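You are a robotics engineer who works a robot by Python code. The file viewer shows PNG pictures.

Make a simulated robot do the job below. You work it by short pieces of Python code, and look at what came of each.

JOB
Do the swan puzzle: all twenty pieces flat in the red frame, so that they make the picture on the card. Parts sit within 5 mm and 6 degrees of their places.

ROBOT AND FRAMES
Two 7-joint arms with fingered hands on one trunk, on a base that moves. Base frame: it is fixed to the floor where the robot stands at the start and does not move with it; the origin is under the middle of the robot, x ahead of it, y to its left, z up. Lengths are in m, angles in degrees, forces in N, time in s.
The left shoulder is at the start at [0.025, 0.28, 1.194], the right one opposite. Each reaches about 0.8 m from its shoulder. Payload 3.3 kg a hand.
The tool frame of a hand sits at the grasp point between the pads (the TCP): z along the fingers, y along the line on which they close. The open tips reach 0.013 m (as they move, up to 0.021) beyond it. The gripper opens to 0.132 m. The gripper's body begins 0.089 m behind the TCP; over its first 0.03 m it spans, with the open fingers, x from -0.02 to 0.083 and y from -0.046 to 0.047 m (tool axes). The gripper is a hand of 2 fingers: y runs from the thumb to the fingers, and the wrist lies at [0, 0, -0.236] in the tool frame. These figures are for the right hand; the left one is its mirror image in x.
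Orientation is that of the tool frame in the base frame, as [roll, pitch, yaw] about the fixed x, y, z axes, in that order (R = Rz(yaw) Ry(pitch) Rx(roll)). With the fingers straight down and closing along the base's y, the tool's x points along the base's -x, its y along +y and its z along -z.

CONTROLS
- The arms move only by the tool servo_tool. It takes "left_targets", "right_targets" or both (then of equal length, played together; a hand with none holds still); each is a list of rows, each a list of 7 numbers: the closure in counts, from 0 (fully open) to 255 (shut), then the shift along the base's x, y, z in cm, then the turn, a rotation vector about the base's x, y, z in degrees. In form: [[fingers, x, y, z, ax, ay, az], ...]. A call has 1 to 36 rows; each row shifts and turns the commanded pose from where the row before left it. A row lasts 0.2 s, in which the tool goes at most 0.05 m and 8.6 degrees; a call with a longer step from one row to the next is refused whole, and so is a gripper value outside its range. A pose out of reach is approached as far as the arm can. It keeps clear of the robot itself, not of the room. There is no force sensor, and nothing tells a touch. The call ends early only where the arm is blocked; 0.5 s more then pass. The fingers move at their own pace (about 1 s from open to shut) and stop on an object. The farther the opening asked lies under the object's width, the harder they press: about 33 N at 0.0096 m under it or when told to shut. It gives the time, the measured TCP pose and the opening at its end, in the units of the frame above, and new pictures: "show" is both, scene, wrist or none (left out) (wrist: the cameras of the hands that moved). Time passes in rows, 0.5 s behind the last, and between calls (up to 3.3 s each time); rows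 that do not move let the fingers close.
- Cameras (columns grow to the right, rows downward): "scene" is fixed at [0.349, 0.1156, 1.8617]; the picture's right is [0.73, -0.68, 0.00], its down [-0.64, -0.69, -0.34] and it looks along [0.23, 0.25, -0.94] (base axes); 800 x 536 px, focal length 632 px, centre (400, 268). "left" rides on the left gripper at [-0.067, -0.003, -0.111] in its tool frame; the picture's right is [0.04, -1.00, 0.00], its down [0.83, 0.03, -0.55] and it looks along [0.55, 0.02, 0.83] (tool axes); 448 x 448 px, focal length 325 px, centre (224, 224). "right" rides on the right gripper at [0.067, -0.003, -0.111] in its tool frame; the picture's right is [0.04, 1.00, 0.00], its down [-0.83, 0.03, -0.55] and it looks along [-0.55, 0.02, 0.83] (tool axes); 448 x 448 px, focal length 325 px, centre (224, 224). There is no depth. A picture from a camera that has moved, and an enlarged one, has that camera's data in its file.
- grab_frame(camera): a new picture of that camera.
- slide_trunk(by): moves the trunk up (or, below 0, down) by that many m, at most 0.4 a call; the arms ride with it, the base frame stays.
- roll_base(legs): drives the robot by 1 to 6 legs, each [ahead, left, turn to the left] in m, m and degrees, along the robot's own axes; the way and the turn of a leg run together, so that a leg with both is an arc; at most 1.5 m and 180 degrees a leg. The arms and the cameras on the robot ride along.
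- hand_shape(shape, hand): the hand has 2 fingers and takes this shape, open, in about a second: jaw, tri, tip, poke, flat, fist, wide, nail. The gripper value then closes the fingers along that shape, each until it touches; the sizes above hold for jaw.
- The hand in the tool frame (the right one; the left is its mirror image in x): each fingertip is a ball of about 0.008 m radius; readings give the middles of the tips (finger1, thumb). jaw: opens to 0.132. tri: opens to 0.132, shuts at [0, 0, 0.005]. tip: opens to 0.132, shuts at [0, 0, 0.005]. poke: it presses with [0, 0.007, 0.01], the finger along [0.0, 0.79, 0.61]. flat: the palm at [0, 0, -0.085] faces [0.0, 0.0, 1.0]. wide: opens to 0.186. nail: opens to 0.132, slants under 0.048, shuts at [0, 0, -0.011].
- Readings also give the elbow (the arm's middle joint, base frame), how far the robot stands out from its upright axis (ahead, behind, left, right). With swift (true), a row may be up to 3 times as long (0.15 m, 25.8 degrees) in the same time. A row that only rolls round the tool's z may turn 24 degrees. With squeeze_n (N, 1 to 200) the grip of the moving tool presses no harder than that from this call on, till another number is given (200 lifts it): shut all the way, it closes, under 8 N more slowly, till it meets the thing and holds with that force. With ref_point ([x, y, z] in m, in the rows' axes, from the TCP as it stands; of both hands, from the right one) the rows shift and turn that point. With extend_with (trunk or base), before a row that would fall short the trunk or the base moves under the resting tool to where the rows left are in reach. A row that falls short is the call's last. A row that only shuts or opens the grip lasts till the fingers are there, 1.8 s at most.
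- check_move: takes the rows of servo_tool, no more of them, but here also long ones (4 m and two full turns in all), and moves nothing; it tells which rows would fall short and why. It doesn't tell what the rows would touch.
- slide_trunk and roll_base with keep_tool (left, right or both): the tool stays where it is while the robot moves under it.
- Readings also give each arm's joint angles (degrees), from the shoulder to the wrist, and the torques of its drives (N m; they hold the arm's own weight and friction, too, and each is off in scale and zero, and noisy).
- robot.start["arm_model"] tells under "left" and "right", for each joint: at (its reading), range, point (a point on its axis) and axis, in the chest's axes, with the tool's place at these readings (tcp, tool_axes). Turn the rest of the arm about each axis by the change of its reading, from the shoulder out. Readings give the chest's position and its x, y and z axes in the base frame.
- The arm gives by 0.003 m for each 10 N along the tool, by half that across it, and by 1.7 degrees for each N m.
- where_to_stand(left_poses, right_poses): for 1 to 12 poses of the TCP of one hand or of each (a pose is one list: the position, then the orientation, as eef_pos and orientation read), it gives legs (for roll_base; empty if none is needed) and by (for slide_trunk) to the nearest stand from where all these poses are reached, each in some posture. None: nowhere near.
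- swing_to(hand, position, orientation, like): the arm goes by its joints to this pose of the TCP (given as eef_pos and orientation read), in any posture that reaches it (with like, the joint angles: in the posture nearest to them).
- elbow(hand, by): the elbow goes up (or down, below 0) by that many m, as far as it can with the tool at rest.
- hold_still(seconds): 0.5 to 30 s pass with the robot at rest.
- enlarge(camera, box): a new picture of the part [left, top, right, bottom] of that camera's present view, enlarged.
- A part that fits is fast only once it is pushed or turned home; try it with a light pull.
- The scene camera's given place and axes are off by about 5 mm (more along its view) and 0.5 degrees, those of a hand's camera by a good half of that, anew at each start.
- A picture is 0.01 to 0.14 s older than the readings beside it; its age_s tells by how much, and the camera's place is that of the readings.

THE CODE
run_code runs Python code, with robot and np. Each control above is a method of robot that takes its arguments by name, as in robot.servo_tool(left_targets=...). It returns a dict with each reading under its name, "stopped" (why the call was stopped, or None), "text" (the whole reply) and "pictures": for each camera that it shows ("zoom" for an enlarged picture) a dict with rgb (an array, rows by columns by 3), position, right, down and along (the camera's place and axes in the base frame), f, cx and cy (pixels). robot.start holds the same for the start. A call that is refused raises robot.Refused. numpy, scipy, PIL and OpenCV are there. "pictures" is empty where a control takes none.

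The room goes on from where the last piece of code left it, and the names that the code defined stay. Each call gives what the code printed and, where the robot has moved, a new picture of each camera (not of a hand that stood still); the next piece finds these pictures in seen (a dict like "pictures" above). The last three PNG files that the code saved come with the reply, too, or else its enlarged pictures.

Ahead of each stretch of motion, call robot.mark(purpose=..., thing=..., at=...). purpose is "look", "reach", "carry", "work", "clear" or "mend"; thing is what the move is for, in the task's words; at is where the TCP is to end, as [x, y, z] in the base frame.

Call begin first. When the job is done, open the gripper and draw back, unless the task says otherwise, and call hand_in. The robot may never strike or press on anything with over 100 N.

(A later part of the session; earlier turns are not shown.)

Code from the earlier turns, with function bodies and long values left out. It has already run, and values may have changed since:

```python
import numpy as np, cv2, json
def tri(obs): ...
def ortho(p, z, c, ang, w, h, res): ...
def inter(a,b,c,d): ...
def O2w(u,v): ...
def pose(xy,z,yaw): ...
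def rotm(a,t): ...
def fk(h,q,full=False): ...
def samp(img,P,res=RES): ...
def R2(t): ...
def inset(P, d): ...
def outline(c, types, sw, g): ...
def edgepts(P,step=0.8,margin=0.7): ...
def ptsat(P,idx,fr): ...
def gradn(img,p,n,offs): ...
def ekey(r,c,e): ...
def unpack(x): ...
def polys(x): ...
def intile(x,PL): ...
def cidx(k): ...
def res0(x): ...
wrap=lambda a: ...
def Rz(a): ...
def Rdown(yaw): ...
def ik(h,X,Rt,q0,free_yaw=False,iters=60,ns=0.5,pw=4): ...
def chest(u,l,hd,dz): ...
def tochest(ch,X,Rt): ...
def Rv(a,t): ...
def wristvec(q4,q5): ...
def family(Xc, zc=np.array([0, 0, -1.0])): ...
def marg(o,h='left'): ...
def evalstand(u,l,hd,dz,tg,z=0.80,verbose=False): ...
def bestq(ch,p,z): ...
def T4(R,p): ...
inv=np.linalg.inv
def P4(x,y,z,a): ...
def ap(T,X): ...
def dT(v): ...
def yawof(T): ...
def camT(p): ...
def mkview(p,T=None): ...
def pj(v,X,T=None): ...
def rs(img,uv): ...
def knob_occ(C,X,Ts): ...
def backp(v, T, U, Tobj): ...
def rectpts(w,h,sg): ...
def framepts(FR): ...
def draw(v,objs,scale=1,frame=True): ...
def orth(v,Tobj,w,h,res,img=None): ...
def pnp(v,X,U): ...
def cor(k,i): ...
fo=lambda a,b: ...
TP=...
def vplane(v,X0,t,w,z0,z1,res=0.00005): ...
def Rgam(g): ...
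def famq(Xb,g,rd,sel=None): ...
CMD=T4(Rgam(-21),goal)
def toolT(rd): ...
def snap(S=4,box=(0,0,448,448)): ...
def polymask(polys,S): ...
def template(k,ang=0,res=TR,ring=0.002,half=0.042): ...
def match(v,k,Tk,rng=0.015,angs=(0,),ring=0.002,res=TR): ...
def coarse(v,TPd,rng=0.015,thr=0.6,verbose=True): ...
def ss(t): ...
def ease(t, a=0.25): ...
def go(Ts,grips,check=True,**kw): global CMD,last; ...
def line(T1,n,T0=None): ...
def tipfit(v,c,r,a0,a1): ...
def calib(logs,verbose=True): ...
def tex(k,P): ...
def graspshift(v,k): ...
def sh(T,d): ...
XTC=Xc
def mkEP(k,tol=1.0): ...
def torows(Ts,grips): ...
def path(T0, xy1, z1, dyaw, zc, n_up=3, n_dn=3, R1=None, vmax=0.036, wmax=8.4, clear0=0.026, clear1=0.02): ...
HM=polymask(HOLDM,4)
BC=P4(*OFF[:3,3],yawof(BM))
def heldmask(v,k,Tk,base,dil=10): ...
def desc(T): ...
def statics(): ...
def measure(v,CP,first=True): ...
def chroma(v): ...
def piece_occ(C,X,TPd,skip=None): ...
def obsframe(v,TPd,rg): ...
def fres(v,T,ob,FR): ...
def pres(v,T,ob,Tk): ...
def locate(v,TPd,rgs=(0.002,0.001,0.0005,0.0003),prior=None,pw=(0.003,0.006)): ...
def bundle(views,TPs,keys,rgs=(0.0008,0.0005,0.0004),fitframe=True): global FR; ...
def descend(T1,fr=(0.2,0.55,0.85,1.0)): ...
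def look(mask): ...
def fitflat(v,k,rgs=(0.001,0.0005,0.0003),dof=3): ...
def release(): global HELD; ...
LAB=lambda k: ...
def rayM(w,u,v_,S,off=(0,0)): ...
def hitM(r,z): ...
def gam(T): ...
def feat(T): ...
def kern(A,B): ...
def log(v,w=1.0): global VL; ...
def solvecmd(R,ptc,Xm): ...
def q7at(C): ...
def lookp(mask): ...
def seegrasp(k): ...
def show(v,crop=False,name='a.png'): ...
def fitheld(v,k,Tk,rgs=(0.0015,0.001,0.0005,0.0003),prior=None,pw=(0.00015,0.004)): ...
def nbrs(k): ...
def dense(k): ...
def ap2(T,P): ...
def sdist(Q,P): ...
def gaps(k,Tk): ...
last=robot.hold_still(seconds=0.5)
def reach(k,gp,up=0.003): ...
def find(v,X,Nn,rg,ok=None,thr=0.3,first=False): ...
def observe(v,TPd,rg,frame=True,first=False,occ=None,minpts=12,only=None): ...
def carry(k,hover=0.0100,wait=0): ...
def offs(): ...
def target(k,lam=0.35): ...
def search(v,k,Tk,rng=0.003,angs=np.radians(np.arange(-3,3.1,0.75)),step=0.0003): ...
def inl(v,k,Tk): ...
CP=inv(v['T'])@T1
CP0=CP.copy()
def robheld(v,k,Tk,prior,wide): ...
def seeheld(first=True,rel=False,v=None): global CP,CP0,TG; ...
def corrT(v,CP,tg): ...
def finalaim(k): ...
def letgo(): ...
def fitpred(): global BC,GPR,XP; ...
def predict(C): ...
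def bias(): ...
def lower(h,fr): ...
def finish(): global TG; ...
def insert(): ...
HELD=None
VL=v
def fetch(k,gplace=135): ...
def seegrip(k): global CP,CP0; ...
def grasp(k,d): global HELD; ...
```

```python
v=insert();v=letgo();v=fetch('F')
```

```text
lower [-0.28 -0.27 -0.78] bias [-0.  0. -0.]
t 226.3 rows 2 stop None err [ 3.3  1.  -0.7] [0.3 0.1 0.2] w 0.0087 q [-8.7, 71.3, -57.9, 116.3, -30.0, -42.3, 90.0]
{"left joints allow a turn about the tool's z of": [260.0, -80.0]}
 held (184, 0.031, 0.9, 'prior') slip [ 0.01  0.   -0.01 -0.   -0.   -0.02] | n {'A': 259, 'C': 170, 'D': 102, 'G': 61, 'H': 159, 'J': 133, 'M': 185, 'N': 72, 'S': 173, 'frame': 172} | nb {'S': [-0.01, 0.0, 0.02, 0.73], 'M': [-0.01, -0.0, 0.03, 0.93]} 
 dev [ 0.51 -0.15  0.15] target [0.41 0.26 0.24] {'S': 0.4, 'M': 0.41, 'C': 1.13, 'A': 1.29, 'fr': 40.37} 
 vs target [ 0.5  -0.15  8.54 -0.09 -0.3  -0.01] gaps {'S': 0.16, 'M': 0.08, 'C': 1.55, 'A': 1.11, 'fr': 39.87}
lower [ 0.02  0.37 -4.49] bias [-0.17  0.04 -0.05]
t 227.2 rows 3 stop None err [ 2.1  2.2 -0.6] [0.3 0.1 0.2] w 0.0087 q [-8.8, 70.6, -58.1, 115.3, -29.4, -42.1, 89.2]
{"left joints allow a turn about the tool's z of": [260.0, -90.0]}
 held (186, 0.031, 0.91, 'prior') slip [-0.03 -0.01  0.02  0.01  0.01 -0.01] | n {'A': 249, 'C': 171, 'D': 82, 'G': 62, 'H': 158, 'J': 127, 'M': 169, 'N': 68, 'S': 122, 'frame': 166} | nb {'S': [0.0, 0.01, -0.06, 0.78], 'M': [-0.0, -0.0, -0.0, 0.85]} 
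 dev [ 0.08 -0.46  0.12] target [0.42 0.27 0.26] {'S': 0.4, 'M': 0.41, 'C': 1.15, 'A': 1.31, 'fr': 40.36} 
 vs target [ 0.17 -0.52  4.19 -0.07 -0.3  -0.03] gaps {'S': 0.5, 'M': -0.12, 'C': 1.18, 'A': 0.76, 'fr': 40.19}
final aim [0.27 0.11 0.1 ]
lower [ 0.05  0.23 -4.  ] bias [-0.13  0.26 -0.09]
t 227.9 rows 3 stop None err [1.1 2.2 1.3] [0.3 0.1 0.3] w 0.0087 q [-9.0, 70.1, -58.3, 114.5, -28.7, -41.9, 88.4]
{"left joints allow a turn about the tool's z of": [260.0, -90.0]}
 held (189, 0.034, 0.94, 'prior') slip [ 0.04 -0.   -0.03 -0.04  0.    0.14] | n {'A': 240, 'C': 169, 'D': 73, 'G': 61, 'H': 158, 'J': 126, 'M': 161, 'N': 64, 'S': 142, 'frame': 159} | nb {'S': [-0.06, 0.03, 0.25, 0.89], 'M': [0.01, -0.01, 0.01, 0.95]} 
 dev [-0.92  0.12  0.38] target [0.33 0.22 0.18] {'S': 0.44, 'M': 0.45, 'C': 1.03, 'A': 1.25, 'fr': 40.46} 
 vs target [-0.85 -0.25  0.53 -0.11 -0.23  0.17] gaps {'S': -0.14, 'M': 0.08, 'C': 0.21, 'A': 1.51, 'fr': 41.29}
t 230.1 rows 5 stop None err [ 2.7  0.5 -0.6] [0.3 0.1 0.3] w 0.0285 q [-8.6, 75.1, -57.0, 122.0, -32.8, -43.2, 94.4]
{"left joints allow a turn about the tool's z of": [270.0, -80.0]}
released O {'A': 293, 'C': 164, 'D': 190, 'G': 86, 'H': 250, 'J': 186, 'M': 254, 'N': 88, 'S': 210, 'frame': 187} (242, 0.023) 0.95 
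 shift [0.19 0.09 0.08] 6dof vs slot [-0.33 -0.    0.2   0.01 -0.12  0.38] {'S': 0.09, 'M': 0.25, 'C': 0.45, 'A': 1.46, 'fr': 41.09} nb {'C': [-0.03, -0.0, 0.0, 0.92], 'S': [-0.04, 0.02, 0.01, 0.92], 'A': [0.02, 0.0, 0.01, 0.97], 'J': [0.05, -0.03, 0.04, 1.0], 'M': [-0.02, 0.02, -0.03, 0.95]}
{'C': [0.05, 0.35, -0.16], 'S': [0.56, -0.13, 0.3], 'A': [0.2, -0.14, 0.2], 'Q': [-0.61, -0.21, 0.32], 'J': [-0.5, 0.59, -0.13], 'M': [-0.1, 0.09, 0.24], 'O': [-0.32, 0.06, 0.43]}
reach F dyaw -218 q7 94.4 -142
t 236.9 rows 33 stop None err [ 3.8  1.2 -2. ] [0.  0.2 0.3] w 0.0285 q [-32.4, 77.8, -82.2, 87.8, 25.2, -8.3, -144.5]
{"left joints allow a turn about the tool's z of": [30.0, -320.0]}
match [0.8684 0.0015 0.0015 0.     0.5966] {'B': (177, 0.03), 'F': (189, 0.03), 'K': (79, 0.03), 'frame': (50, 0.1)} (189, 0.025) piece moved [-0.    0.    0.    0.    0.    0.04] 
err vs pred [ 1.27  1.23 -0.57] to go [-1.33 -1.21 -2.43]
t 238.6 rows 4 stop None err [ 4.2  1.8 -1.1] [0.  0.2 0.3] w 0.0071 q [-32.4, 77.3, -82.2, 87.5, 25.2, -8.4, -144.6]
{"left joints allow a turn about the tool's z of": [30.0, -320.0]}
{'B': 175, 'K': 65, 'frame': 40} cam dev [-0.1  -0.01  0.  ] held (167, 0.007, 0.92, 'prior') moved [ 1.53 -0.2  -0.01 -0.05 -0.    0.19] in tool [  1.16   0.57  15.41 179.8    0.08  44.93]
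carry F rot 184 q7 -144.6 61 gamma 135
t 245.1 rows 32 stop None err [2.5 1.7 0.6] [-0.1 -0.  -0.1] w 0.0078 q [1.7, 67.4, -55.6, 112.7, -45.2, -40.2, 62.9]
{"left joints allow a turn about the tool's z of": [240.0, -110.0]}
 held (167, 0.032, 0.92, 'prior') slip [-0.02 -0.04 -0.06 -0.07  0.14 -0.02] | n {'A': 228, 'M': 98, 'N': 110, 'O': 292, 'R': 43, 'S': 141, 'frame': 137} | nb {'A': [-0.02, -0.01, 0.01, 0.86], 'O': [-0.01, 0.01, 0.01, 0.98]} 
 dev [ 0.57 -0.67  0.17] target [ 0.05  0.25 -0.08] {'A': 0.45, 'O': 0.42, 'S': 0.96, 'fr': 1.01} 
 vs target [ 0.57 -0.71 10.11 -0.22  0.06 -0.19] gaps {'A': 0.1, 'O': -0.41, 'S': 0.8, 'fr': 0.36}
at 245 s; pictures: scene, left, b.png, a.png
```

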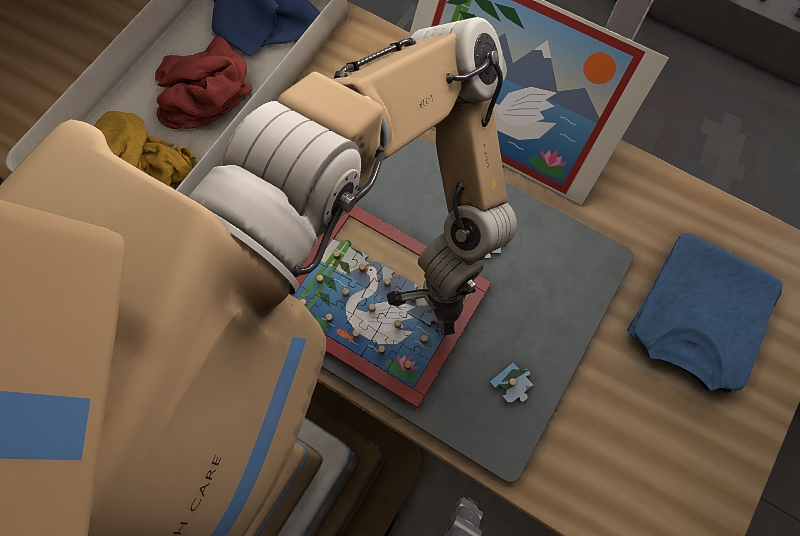

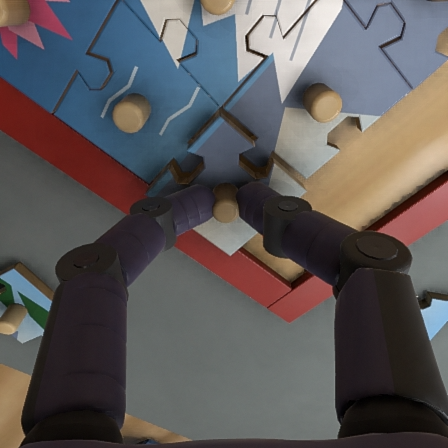

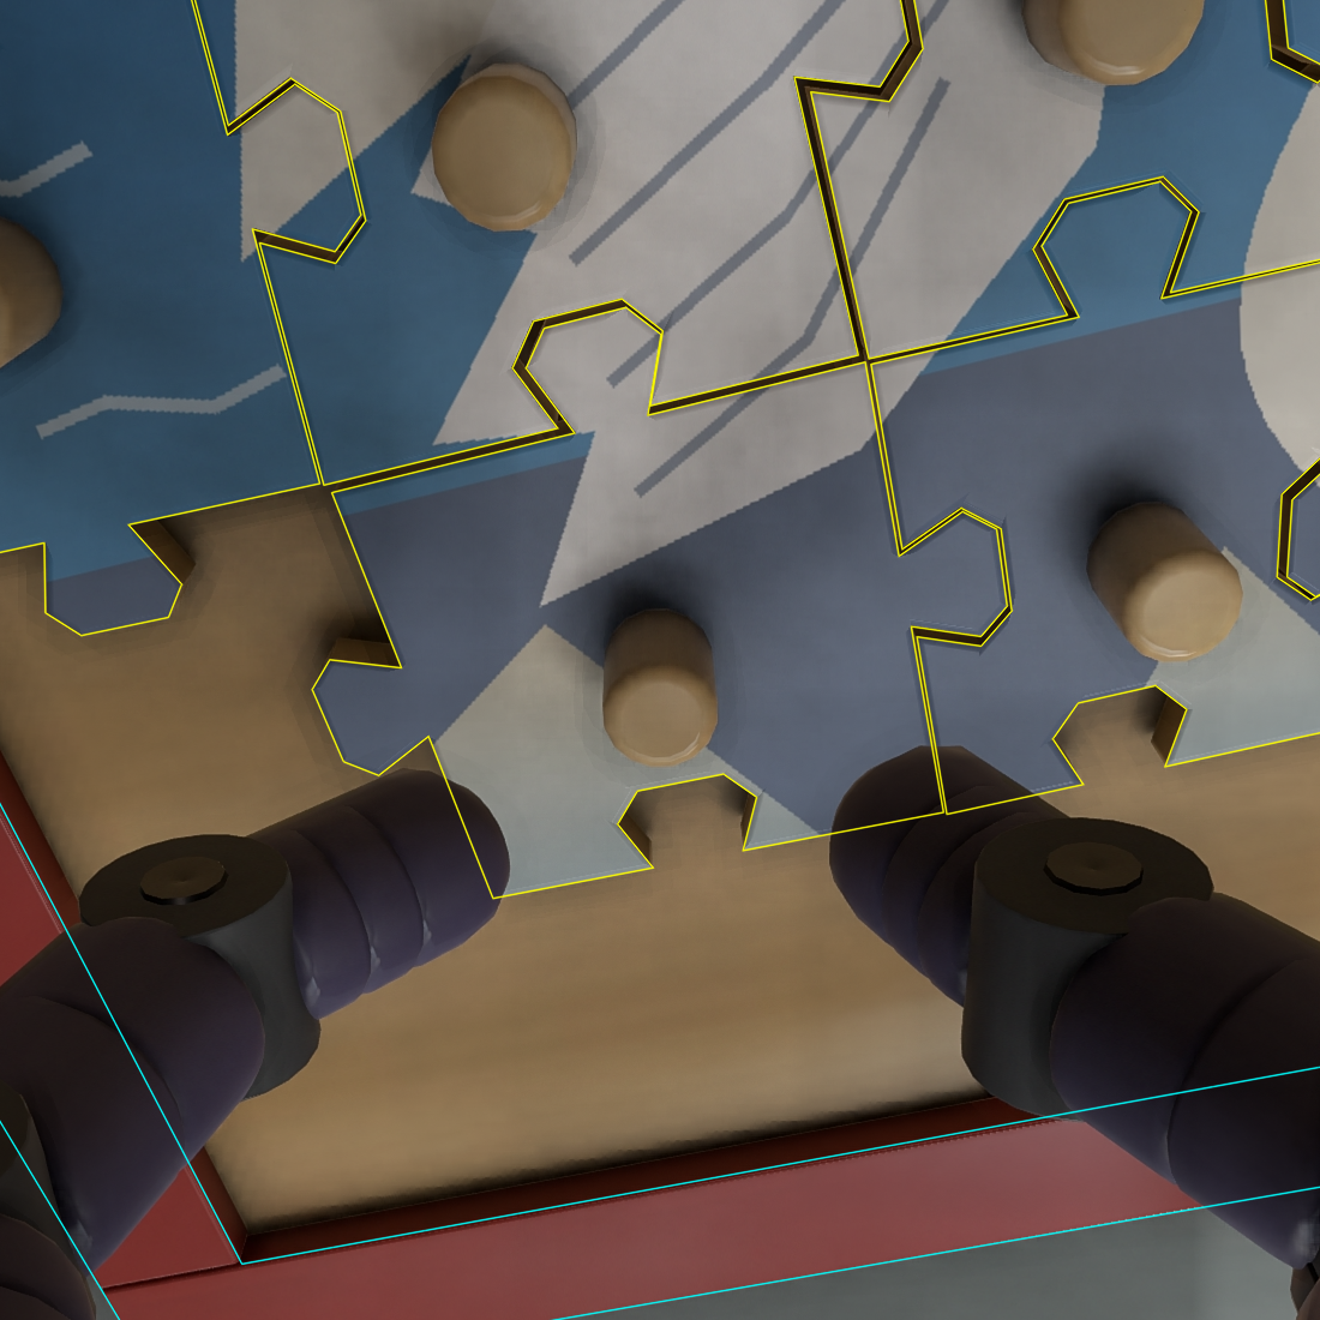

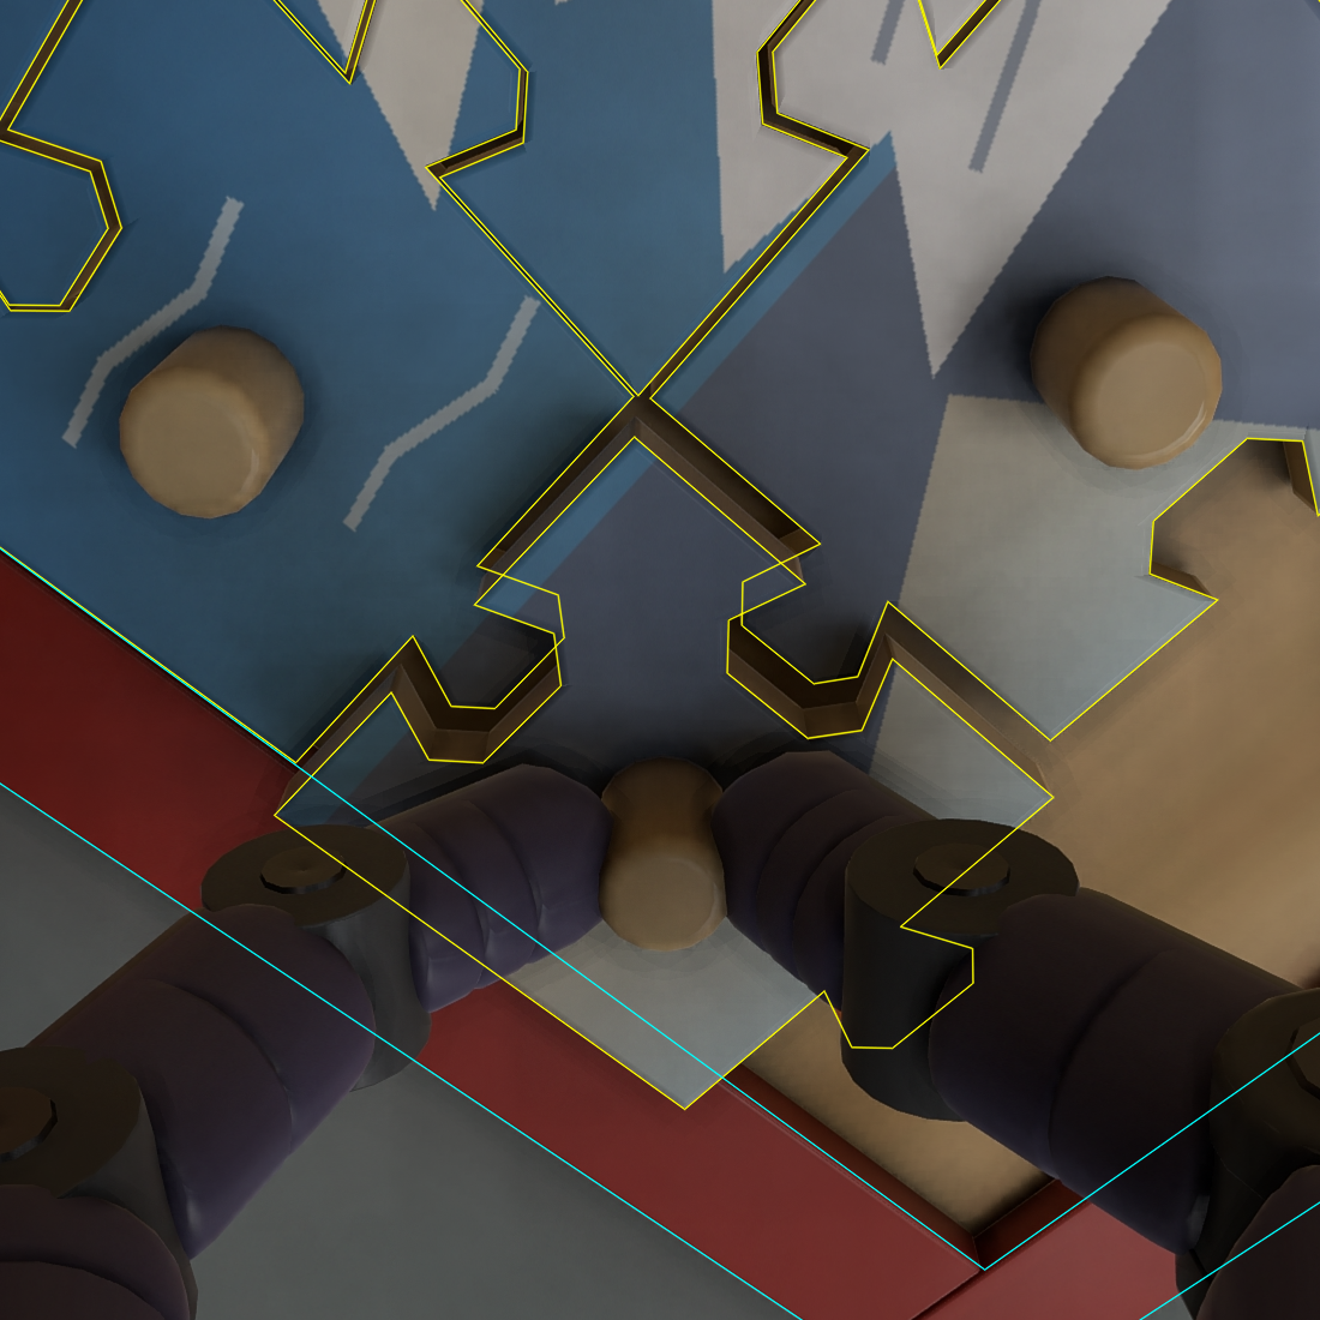

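```python
v=insert();v=letgo();v=fetch('K')
```

```text
lower [ 0.55  0.73 -1.71] bias [ 0. -0.  0.]
t 245.6 rows 2 stop None err [ 3.7  0.6 -0.6] [ 0.1 -0.2  0.4] w 0.0078 q [1.5, 67.4, -55.6, 112.2, -44.8, -39.9, 62.8]
{"left joints allow a turn about the tool's z of": [240.0, -140.0]}
 held (167, 0.032, 0.92, 'prior') slip [-0.    0.   -0.   -0.01  0.   -0.  ] | n {'A': 269, 'M': 96, 'N': 105, 'O': 289, 'R': 44, 'S': 137, 'frame': 138} | nb {'A': [-0.01, -0.0, -0.04, 0.99], 'O': [-0.01, 0.0, 0.01, 0.96]} 
 dev [0.07 0.77 0.11] target [ 0.06  0.26 -0.08] {'A': 0.44, 'O': 0.42, 'S': 0.97, 'fr': 1.0} 
 vs target [ 0.06  0.79  8.51 -0.24  0.12  0.31] gaps {'A': 0.1, 'O': -0.1, 'S': 1.65, 'fr': 0.86}
lower [-0.5  -0.12 -4.47] bias [-0.03 -0.24 -0.03]
t 246.7 rows 3 stop None err [ 3.   0.1 -0.3] [0.1 0.  0.2] w 0.0078 q [1.5, 66.7, -55.8, 111.1, -44.1, -39.7, 61.4]
{"left joints allow a turn about the tool's z of": [240.0, -140.0]}
 held (166, 0.034, 0.92, 'prior') slip [-0.01 -0.02  0.01  0.02 -0.01  0.01] | n {'A': 210, 'M': 85, 'N': 103, 'O': 223, 'R': 42, 'S': 139, 'frame': 135} | nb {'A': [-0.01, -0.0, 0.02, 1.0], 'O': [-0.02, -0.0, -0.01, 0.96]} 
 dev [ 0.29 -0.26  0.05] target [ 0.04  0.26 -0.08] {'A': 0.44, 'O': 0.42, 'S': 0.96, 'fr': 1.02} 
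 vs target [ 0.34 -0.    4.09 -0.28  0.15 -0.17] gaps {'A': 0.28, 'O': 0.31, 'S': 1.12, 'fr': 0.6}
final aim [ 0.02  0.14 -0.03]
lower [-0.12  0.14 -3.95] bias [-0.18 -0.01 -0.04]
t 247.4 rows 3 stop None err [ 2.1 -0.   0.6] [ 0.1  0.  -0.1] w 0.0079 q [1.3, 66.1, -56.0, 110.2, -43.4, -39.7, 60.6]
{"left joints allow a turn about the tool's z of": [240.0, -150.0]}
 held (167, 0.027, 0.93, 'prior') slip [ 0.07  0.05  0.12  0.16 -0.26 -0.  ] | n {'A': 209, 'M': 79, 'N': 102, 'O': 222, 'R': 41, 'S': 139, 'frame': 133} | nb {'A': [0.0, -0.0, -0.0, 1.0], 'O': [-0.01, -0.0, -0.02, 0.96]} 
 dev [-0.18 -0.45 -0.16] target [ 0.04  0.25 -0.06] {'A': 0.45, 'O': 0.42, 'S': 0.95, 'fr': 1.03} 
 vs target [ 0.06 -0.47  0.11 -0.14 -0.08 -0.2 ] gaps {'A': 0.39, 'O': 0.01, 'S': 0.57, 'fr': 0.88}
t 249.5 rows 5 stop None err [ 3.2  0.9 -0. ] [ 0.  -0.   0.4] w 0.028 q [2.3, 70.2, -54.4, 117.5, -49.0, -40.2, 68.0]
{"left joints allow a turn about the tool's z of": [240.0, -110.0]}
released F {'A': 291, 'H': 26, 'M': 120, 'N': 123, 'O': 309, 'R': 47, 'S': 139, 'frame': 158} (226, 0.015) 0.97 
 shift [ 0.01  0.18 -0.02] 6dof vs slot [ 0.05 -0.11  0.23 -0.22 -0.19 -0.34] {'A': 0.55, 'O': 0.2, 'S': 0.78, 'fr': 0.85} nb {'N': [0.02, 0.03, -0.01, 0.94], 'S': [-0.06, -0.01, -0.02, 0.96], 'A': [-0.01, 0.0, 0.0, 0.97], 'M': [0.01, 0.0, 0.01, 0.98], 'O': [0.02, -0.01, -0.02, 0.97]}
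{'S': [0.5, -0.14, 0.28], 'A': [0.15, -0.14, 0.18], 'Q': [-0.61, -0.21, 0.32], 'J': [-0.5, 0.59, -0.13], 'M': [-0.09, 0.09, 0.25], 'O': [-0.34, 0.07, 0.4], 'F': [0.11, -0.05, -0.29]}
reach K dyaw -2 q7 68.0 51
t 253.6 rows 19 stop None err [1.8 1.7 0.5] [0.1 0.1 0.4] w 0.0279 q [-50.0, 54.9, -86.9, 58.0, 47.5, -0.8, 39.8]
{"left joints allow a turn about the tool's z of": [240.0, -150.0]}
match [ 0.8367  0.0012 -0.      0.      0.66  ] {'B': (213, 0.02), 'K': (170, 0.03), 'frame': (19, 0.06)} (171, 0.024) piece moved [0.   0.01 0.   0.   0.   0.06] 
err vs pred [-1.28  0.22 -0.12] to go [ 1.27 -0.16 -2.88]
t 255.9 rows 4 stop None err [ 1.5  0.7 -0.6] [0.1 0.1 0.4] w 0.0087 q [-49.7, 54.9, -86.8, 58.2, 47.1, -0.9, 39.6]
{"left joints allow a turn about the tool's z of": [240.0, -150.0]}
{'B': 214, 'frame': 20} cam dev [ 0.07 -0.35  0.17] held (160, 0.018, 0.84, 'free') moved [ 1.22 -0.78  0.78  0.21  0.53  0.12] in tool [   0.78    0.51   14.8  -179.62   -0.53   44.99]
carry K rot 2 q7 39.6 35 gamma 135
t 259.9 rows 17 stop None err [3.1 0.2 0.5] [0.1 0.3 0.4] w 0.0086 q [-29.8, 77.4, -79.6, 110.4, 23.0, -29.8, 30.9]
{"left joints allow a turn about the tool's z of": [200.0, -140.0]}
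 held (154, 0.028, 0.77, 'prior') slip [-0.06  0.07 -0.04  0.01  0.11 -0.06] | n {'D': 139, 'F': 52, 'G': 102, 'H': 183, 'J': 205, 'L': 100, 'M': 40, 'O': 51, 'Q': 259, 'frame': 196} | nb {'Q': [0.04, -0.02, 0.05, 0.89], 'J': [-0.05, 0.0, -0.05, 0.93]} 
 dev [-0.02  0.05 -0.21] target [-0.43 -0.08 -0.3 ] {'Q': 0.34, 'J': 0.75, 'fr': 0.51} 
 vs target [-0.08  0.14  9.75  0.14  0.63  0.15] gaps {'Q': 0.31, 'J': 0.77, 'fr': 0.51}
at 260 s; pictures: scene, left, b.png, a.png
```

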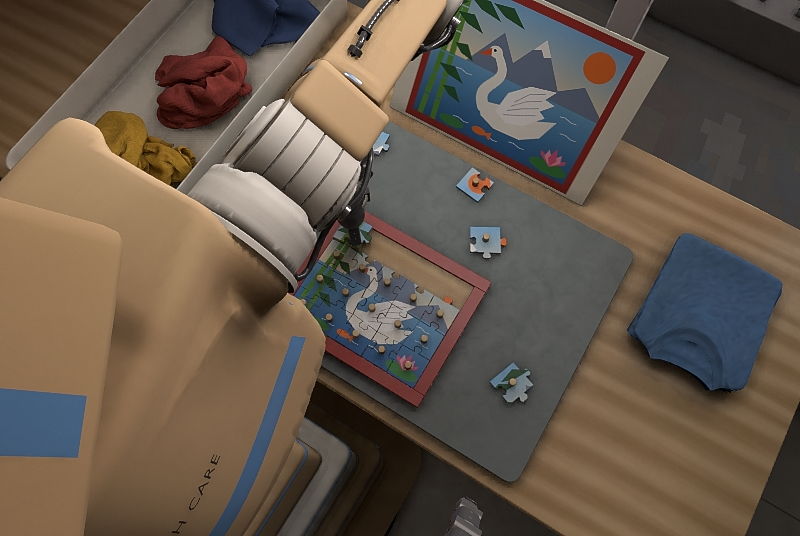

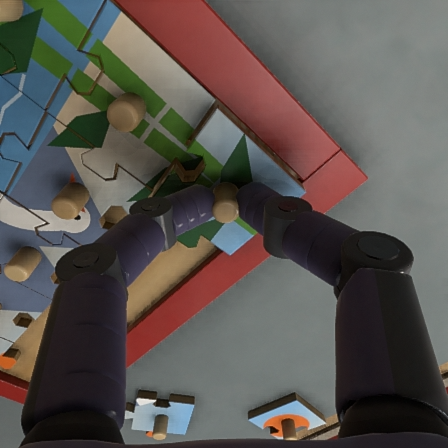

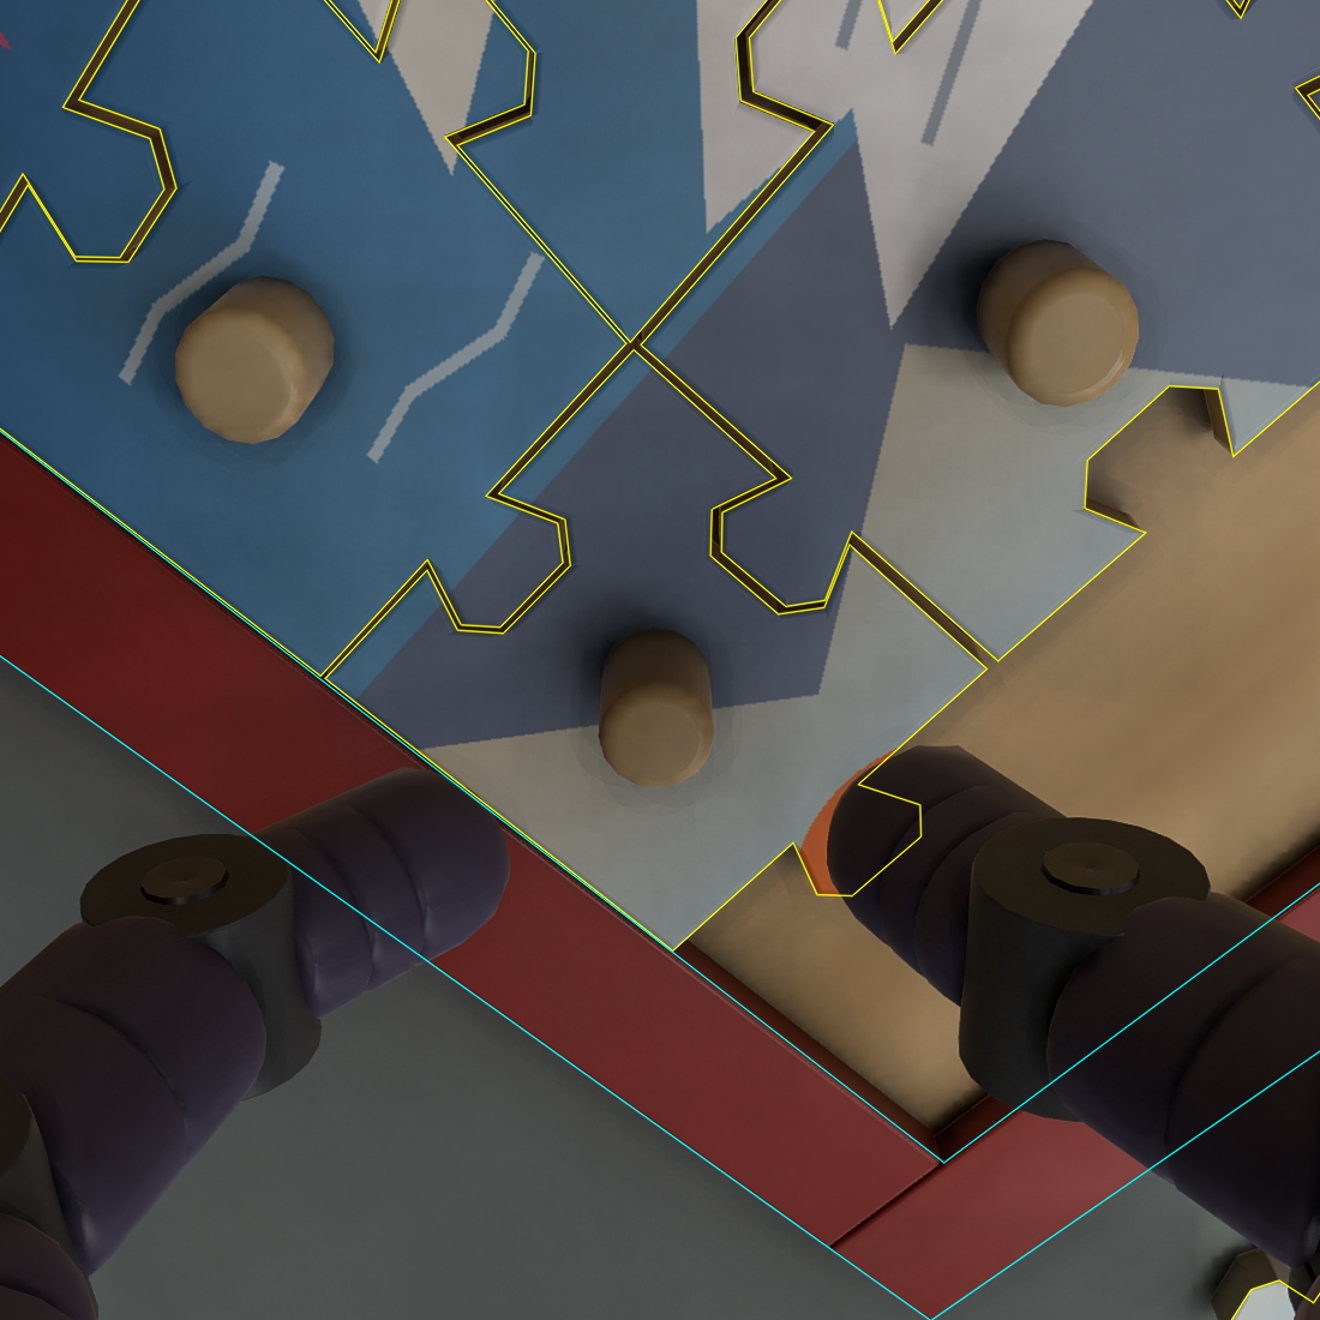

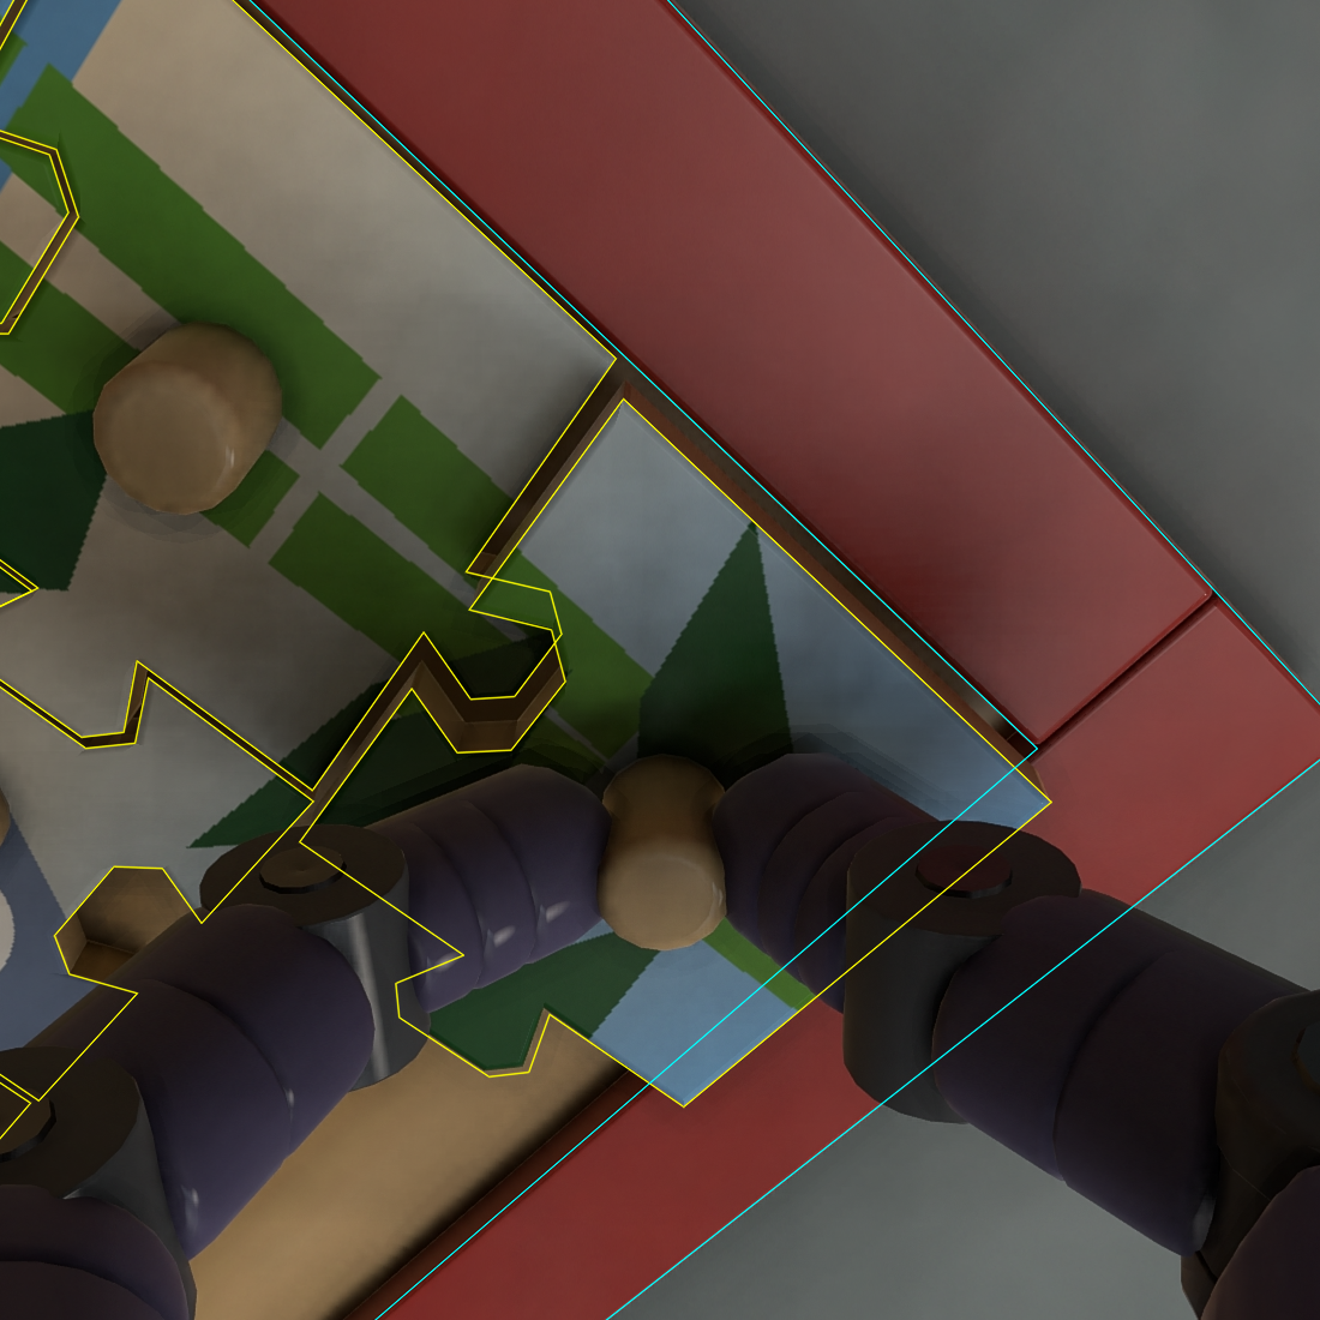

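```python
print(desc(XTC@CP))
```

```text
[   0.79    0.42   14.84 -179.61   -0.64   45.05]
at 260 s; pictures: none, as the robot has not moved
```

```python
k='K';v=VL;v['mask']=HM
Tk=v['T']@CP
cam=v['T'][:3,3];ray=(Tk[:3,3]-cam);ray/=-ray[2]
res=[]
for dz in (-0.001,-0.0005,0,0.0004,0.0008,0.0012):
    for tilt in (0,1):
        T=Tk.copy();T[:3,3]+=ray*dz
        if tilt==0: T[:3,:3]=Rz(np.degrees(yawof(Tk)))
        Ta,ia=fitheld(v,k,T,(0.0007,0.0004,0.0003),prior=T)
        Tb,ib=fitheld(v,k,Ta,(0.0004,0.0003,0.0002),pw=(0.01,0.2))
        print(dz,tilt,ia,inl(v,k,Ta),desc(inv(TG)@Ta),'| free',ib,inl(v,k,Tb),desc(inv(TG)@Tb))
        res.append((Ta,Tb))
import cv2
print(v.keys())
```

```text
-0.001 0 (133, 0.063) 0.52 [-0.24 -0.22 10.7  -0.08  0.04 -0.48] | free (160, 0.026) 0.81 [-0.16  0.07  9.95  0.4   1.29  0.15]
-0.001 1 (133, 0.066) 0.53 [-0.29 -0.19 10.69  0.07  0.67 -0.31] | free (160, 0.024) 0.81 [-0.17  0.07  9.98  0.38  1.33  0.13]
-0.0005 0 (132, 0.04) 0.63 [-0.11 -0.03 10.19 -0.08  0.05 -0.12] | free (160, 0.028) 0.81 [-0.16  0.08  9.93  0.42  1.28  0.14]
-0.0005 1 (153, 0.037) 0.67 [-0.17 -0.   10.17  0.06  0.74  0.04] | free (160, 0.026) 0.81 [-0.17  0.07  9.96  0.4   1.3   0.14]
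0 0 (147, 0.035) 0.66 [-0.02  0.11  9.74  0.03  0.05  0.04] | free (160, 0.026) 0.81 [-0.17  0.07  9.96  0.4   1.31  0.13]
0 1 (153, 0.031) 0.79 [-0.09  0.15  9.72  0.17  0.72  0.17] | free (160, 0.026) 0.82 [-0.17  0.07  9.95  0.39  1.28  0.14]
0.0004 0 (152, 0.036) 0.69 [0.03 0.27 9.33 0.06 0.09 0.23] | free (160, 0.027) 0.81 [-0.16  0.08  9.93  0.42  1.27  0.14]
0.0004 1 (153, 0.034) 0.76 [-0.    0.25  9.41  0.27  0.58  0.21] | free (160, 0.026) 0.81 [-0.16  0.08  9.93  0.4   1.26  0.14]
0.0008 0 (151, 0.033) 0.68 [0.14 0.26 8.96 0.04 0.01 0.09] | free (160, 0.027) 0.81 [-0.16  0.08  9.93  0.42  1.28  0.14]
0.0008 1 (154, 0.045) 0.68 [0.11 0.23 9.03 0.21 0.49 0.04] | free (160, 0.026) 0.81 [-0.17  0.08  9.95  0.4   1.3   0.13]
0.0012 0 (133, 0.036) 0.69 [ 0.24  0.28  8.6   0.01 -0.07 -0.01] | free (138, 0.021) 0.72 [-0.09  0.1   9.7   0.13  0.98  0.07]
0.0012 1 (132, 0.032) 0.54 [0.18 0.29 8.59 0.13 0.56 0.07] | free (160, 0.029) 0.81 [-0.16  0.08  9.93  0.4   1.27  0.15]
dict_keys(['rgb', 'g', 'f', 'cx', 'cy', 'B', 'T', 'mask', 'cmd', 'gb', 'c', 'obs'])
at 260 s; pictures: none, as the robot has not moved
```

```python
CP=inv(v['T'])@res[5][1];CP0=CP.copy()
v=insert();v=letgo();v=fetch('R',120)
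```

```text
lower [-0.01  0.16 -1.57] bias [ 0. -0.  0.]
t 260.7 rows 2 stop None err [ 1.5  0.7 -0.9] [ 0.3 -0.1 -0. ] w 0.0086 q [-30.5, 76.6, -79.9, 109.6, 25.2, -29.2, 29.2]
{"left joints allow a turn about the tool's z of": [200.0, -140.0]}
 held (151, 0.031, 0.79, 'prior') slip [-0.    0.   -0.01  0.    0.01 -0.01] | n {'D': 142, 'F': 55, 'G': 101, 'H': 197, 'J': 197, 'L': 101, 'M': 40, 'O': 46, 'Q': 207, 'frame': 191} | nb {'Q': [0.0, -0.01, 0.01, 0.9], 'J': [0.01, -0.0, 0.03, 0.89]} 
 dev [-0.2  -0.39 -0.31] target [-0.44 -0.09 -0.3 ] {'Q': 0.34, 'J': 0.74, 'fr': 0.51} 
 vs target [-0.19 -0.39  8.08  0.4   0.23 -0.35] gaps {'Q': -0.02, 'J': 1.08, 'fr': 0.15}
lower [ 0.25 -0.11 -4.18] bias [0.04 0.15 0.1 ]
t 261.6 rows 3 stop None err [ 2.6  0.  -0.6] [ 0.2 -0.2  0.3] w 0.0086 q [-30.2, 76.0, -79.6, 108.5, 24.6, -28.9, 30.0]
{"left joints allow a turn about the tool's z of": [200.0, -140.0]}
 held (157, 0.029, 0.81, 'prior') slip [-0.01 -0.06 -0.01 -0.02  0.01  0.07] | n {'D': 124, 'F': 50, 'G': 78, 'H': 175, 'J': 189, 'L': 93, 'M': 35, 'O': 51, 'Q': 201, 'frame': 189} | nb {'Q': [0.03, 0.04, -0.15, 0.96], 'J': [-0.02, -0.01, -0.03, 0.91]} 
 dev [-0.1   0.25  0.02] target [-0.38 -0.05 -0.29] {'Q': 0.4, 'J': 0.69, 'fr': 0.57} 
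 vs target [-0.2  -0.01  3.91  0.38  0.27  0.19] gaps {'Q': 0.54, 'J': 0.81, 'fr': 0.46}
final aim [-0.3  -0.04 -0.12]
lower [ 0.11 -0.21 -3.85] bias [ 0.07 -0.05  0.04]
t 262.3 rows 3 stop None err [ 1.6  0.6 -0.9] [ 0.3 -0.1  0.3] w 0.0086 q [-29.9, 75.5, -79.5, 107.8, 23.9, -28.7, 30.3]
{"left joints allow a turn about the tool's z of": [200.0, -140.0]}
 held (152, 0.023, 0.78, 'prior') slip [ 0.01 -0.04 -0.04 -0.06  0.06 -0.03] | n {'D': 121, 'F': 42, 'G': 61, 'H': 156, 'J': 171, 'L': 90, 'M': 34, 'O': 52, 'Q': 198, 'frame': 195} | nb {'Q': [0.01, 0.0, -0.01, 0.95], 'J': [0.0, -0.0, 0.02, 0.94]} 
 dev [ 0.16 -0.32  0.45] target [-0.38 -0.05 -0.29] {'Q': 0.41, 'J': 0.68, 'fr': 0.57} 
 vs target [ 0.18 -0.31  0.47  0.25  0.37  0.17] gaps {'Q': 0.22, 'J': 0.43, 'fr': 0.83}
t 264.4 rows 5 stop None err [1.7 2.2 0.5] [ 0.3 -0.1  0.3] w 0.0298 q [-32.7, 80.6, -80.7, 114.9, 28.7, -30.0, 28.2]
{"left joints allow a turn about the tool's z of": [200.0, -140.0]}
released K {'C': 52, 'D': 187, 'F': 38, 'G': 148, 'H': 214, 'J': 252, 'L': 121, 'M': 106, 'O': 25, 'Q': 277, 'frame': 248} (140, 0.028) 0.6 
 shift [-0.8   0.43  0.03] 6dof vs slot [-1.13 -0.03  0.52 -0.08  0.37 -0.11] {'Q': 0.2, 'J': 1.24, 'fr': 0.04} nb {'L': [-0.07, 0.05, -0.06, 0.92], 'Q': [0.0, -0.0, 0.0, 0.92], 'J': [0.01, -0.01, -0.0, 0.95]}
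{'A': [0.15, -0.14, 0.18], 'Q': [-0.53, -0.2, 0.22], 'J': [-0.55, 0.58, -0.17], 'M': [-0.09, 0.09, 0.25], 'O': [-0.34, 0.07, 0.4], 'F': [0.11, -0.05, -0.29], 'K': [-1.0, 0.07, -0.1]}
Traceback (most recent call last):
  File "code79", line 2, in <module>
    v=insert();v=letgo();v=fetch('R',120)
                 ~~~~~^^
  File "code55", line 32, in letgo
    e=desc(inv(TS[k])@T6);assert abs(e[2])<1.0 and max(abs(e[3]),abs(e[4]))<1.5 and f>0.7,'not flat?'
                                 ^^^^^^^^^^^^^^^^^^^^^^^^^^^^^^^^^^^^^^^^^^^^^^^^^^^^^^^^
AssertionError: not flat?
at 264 s; pictures: scene, left, a.png, b.png
```

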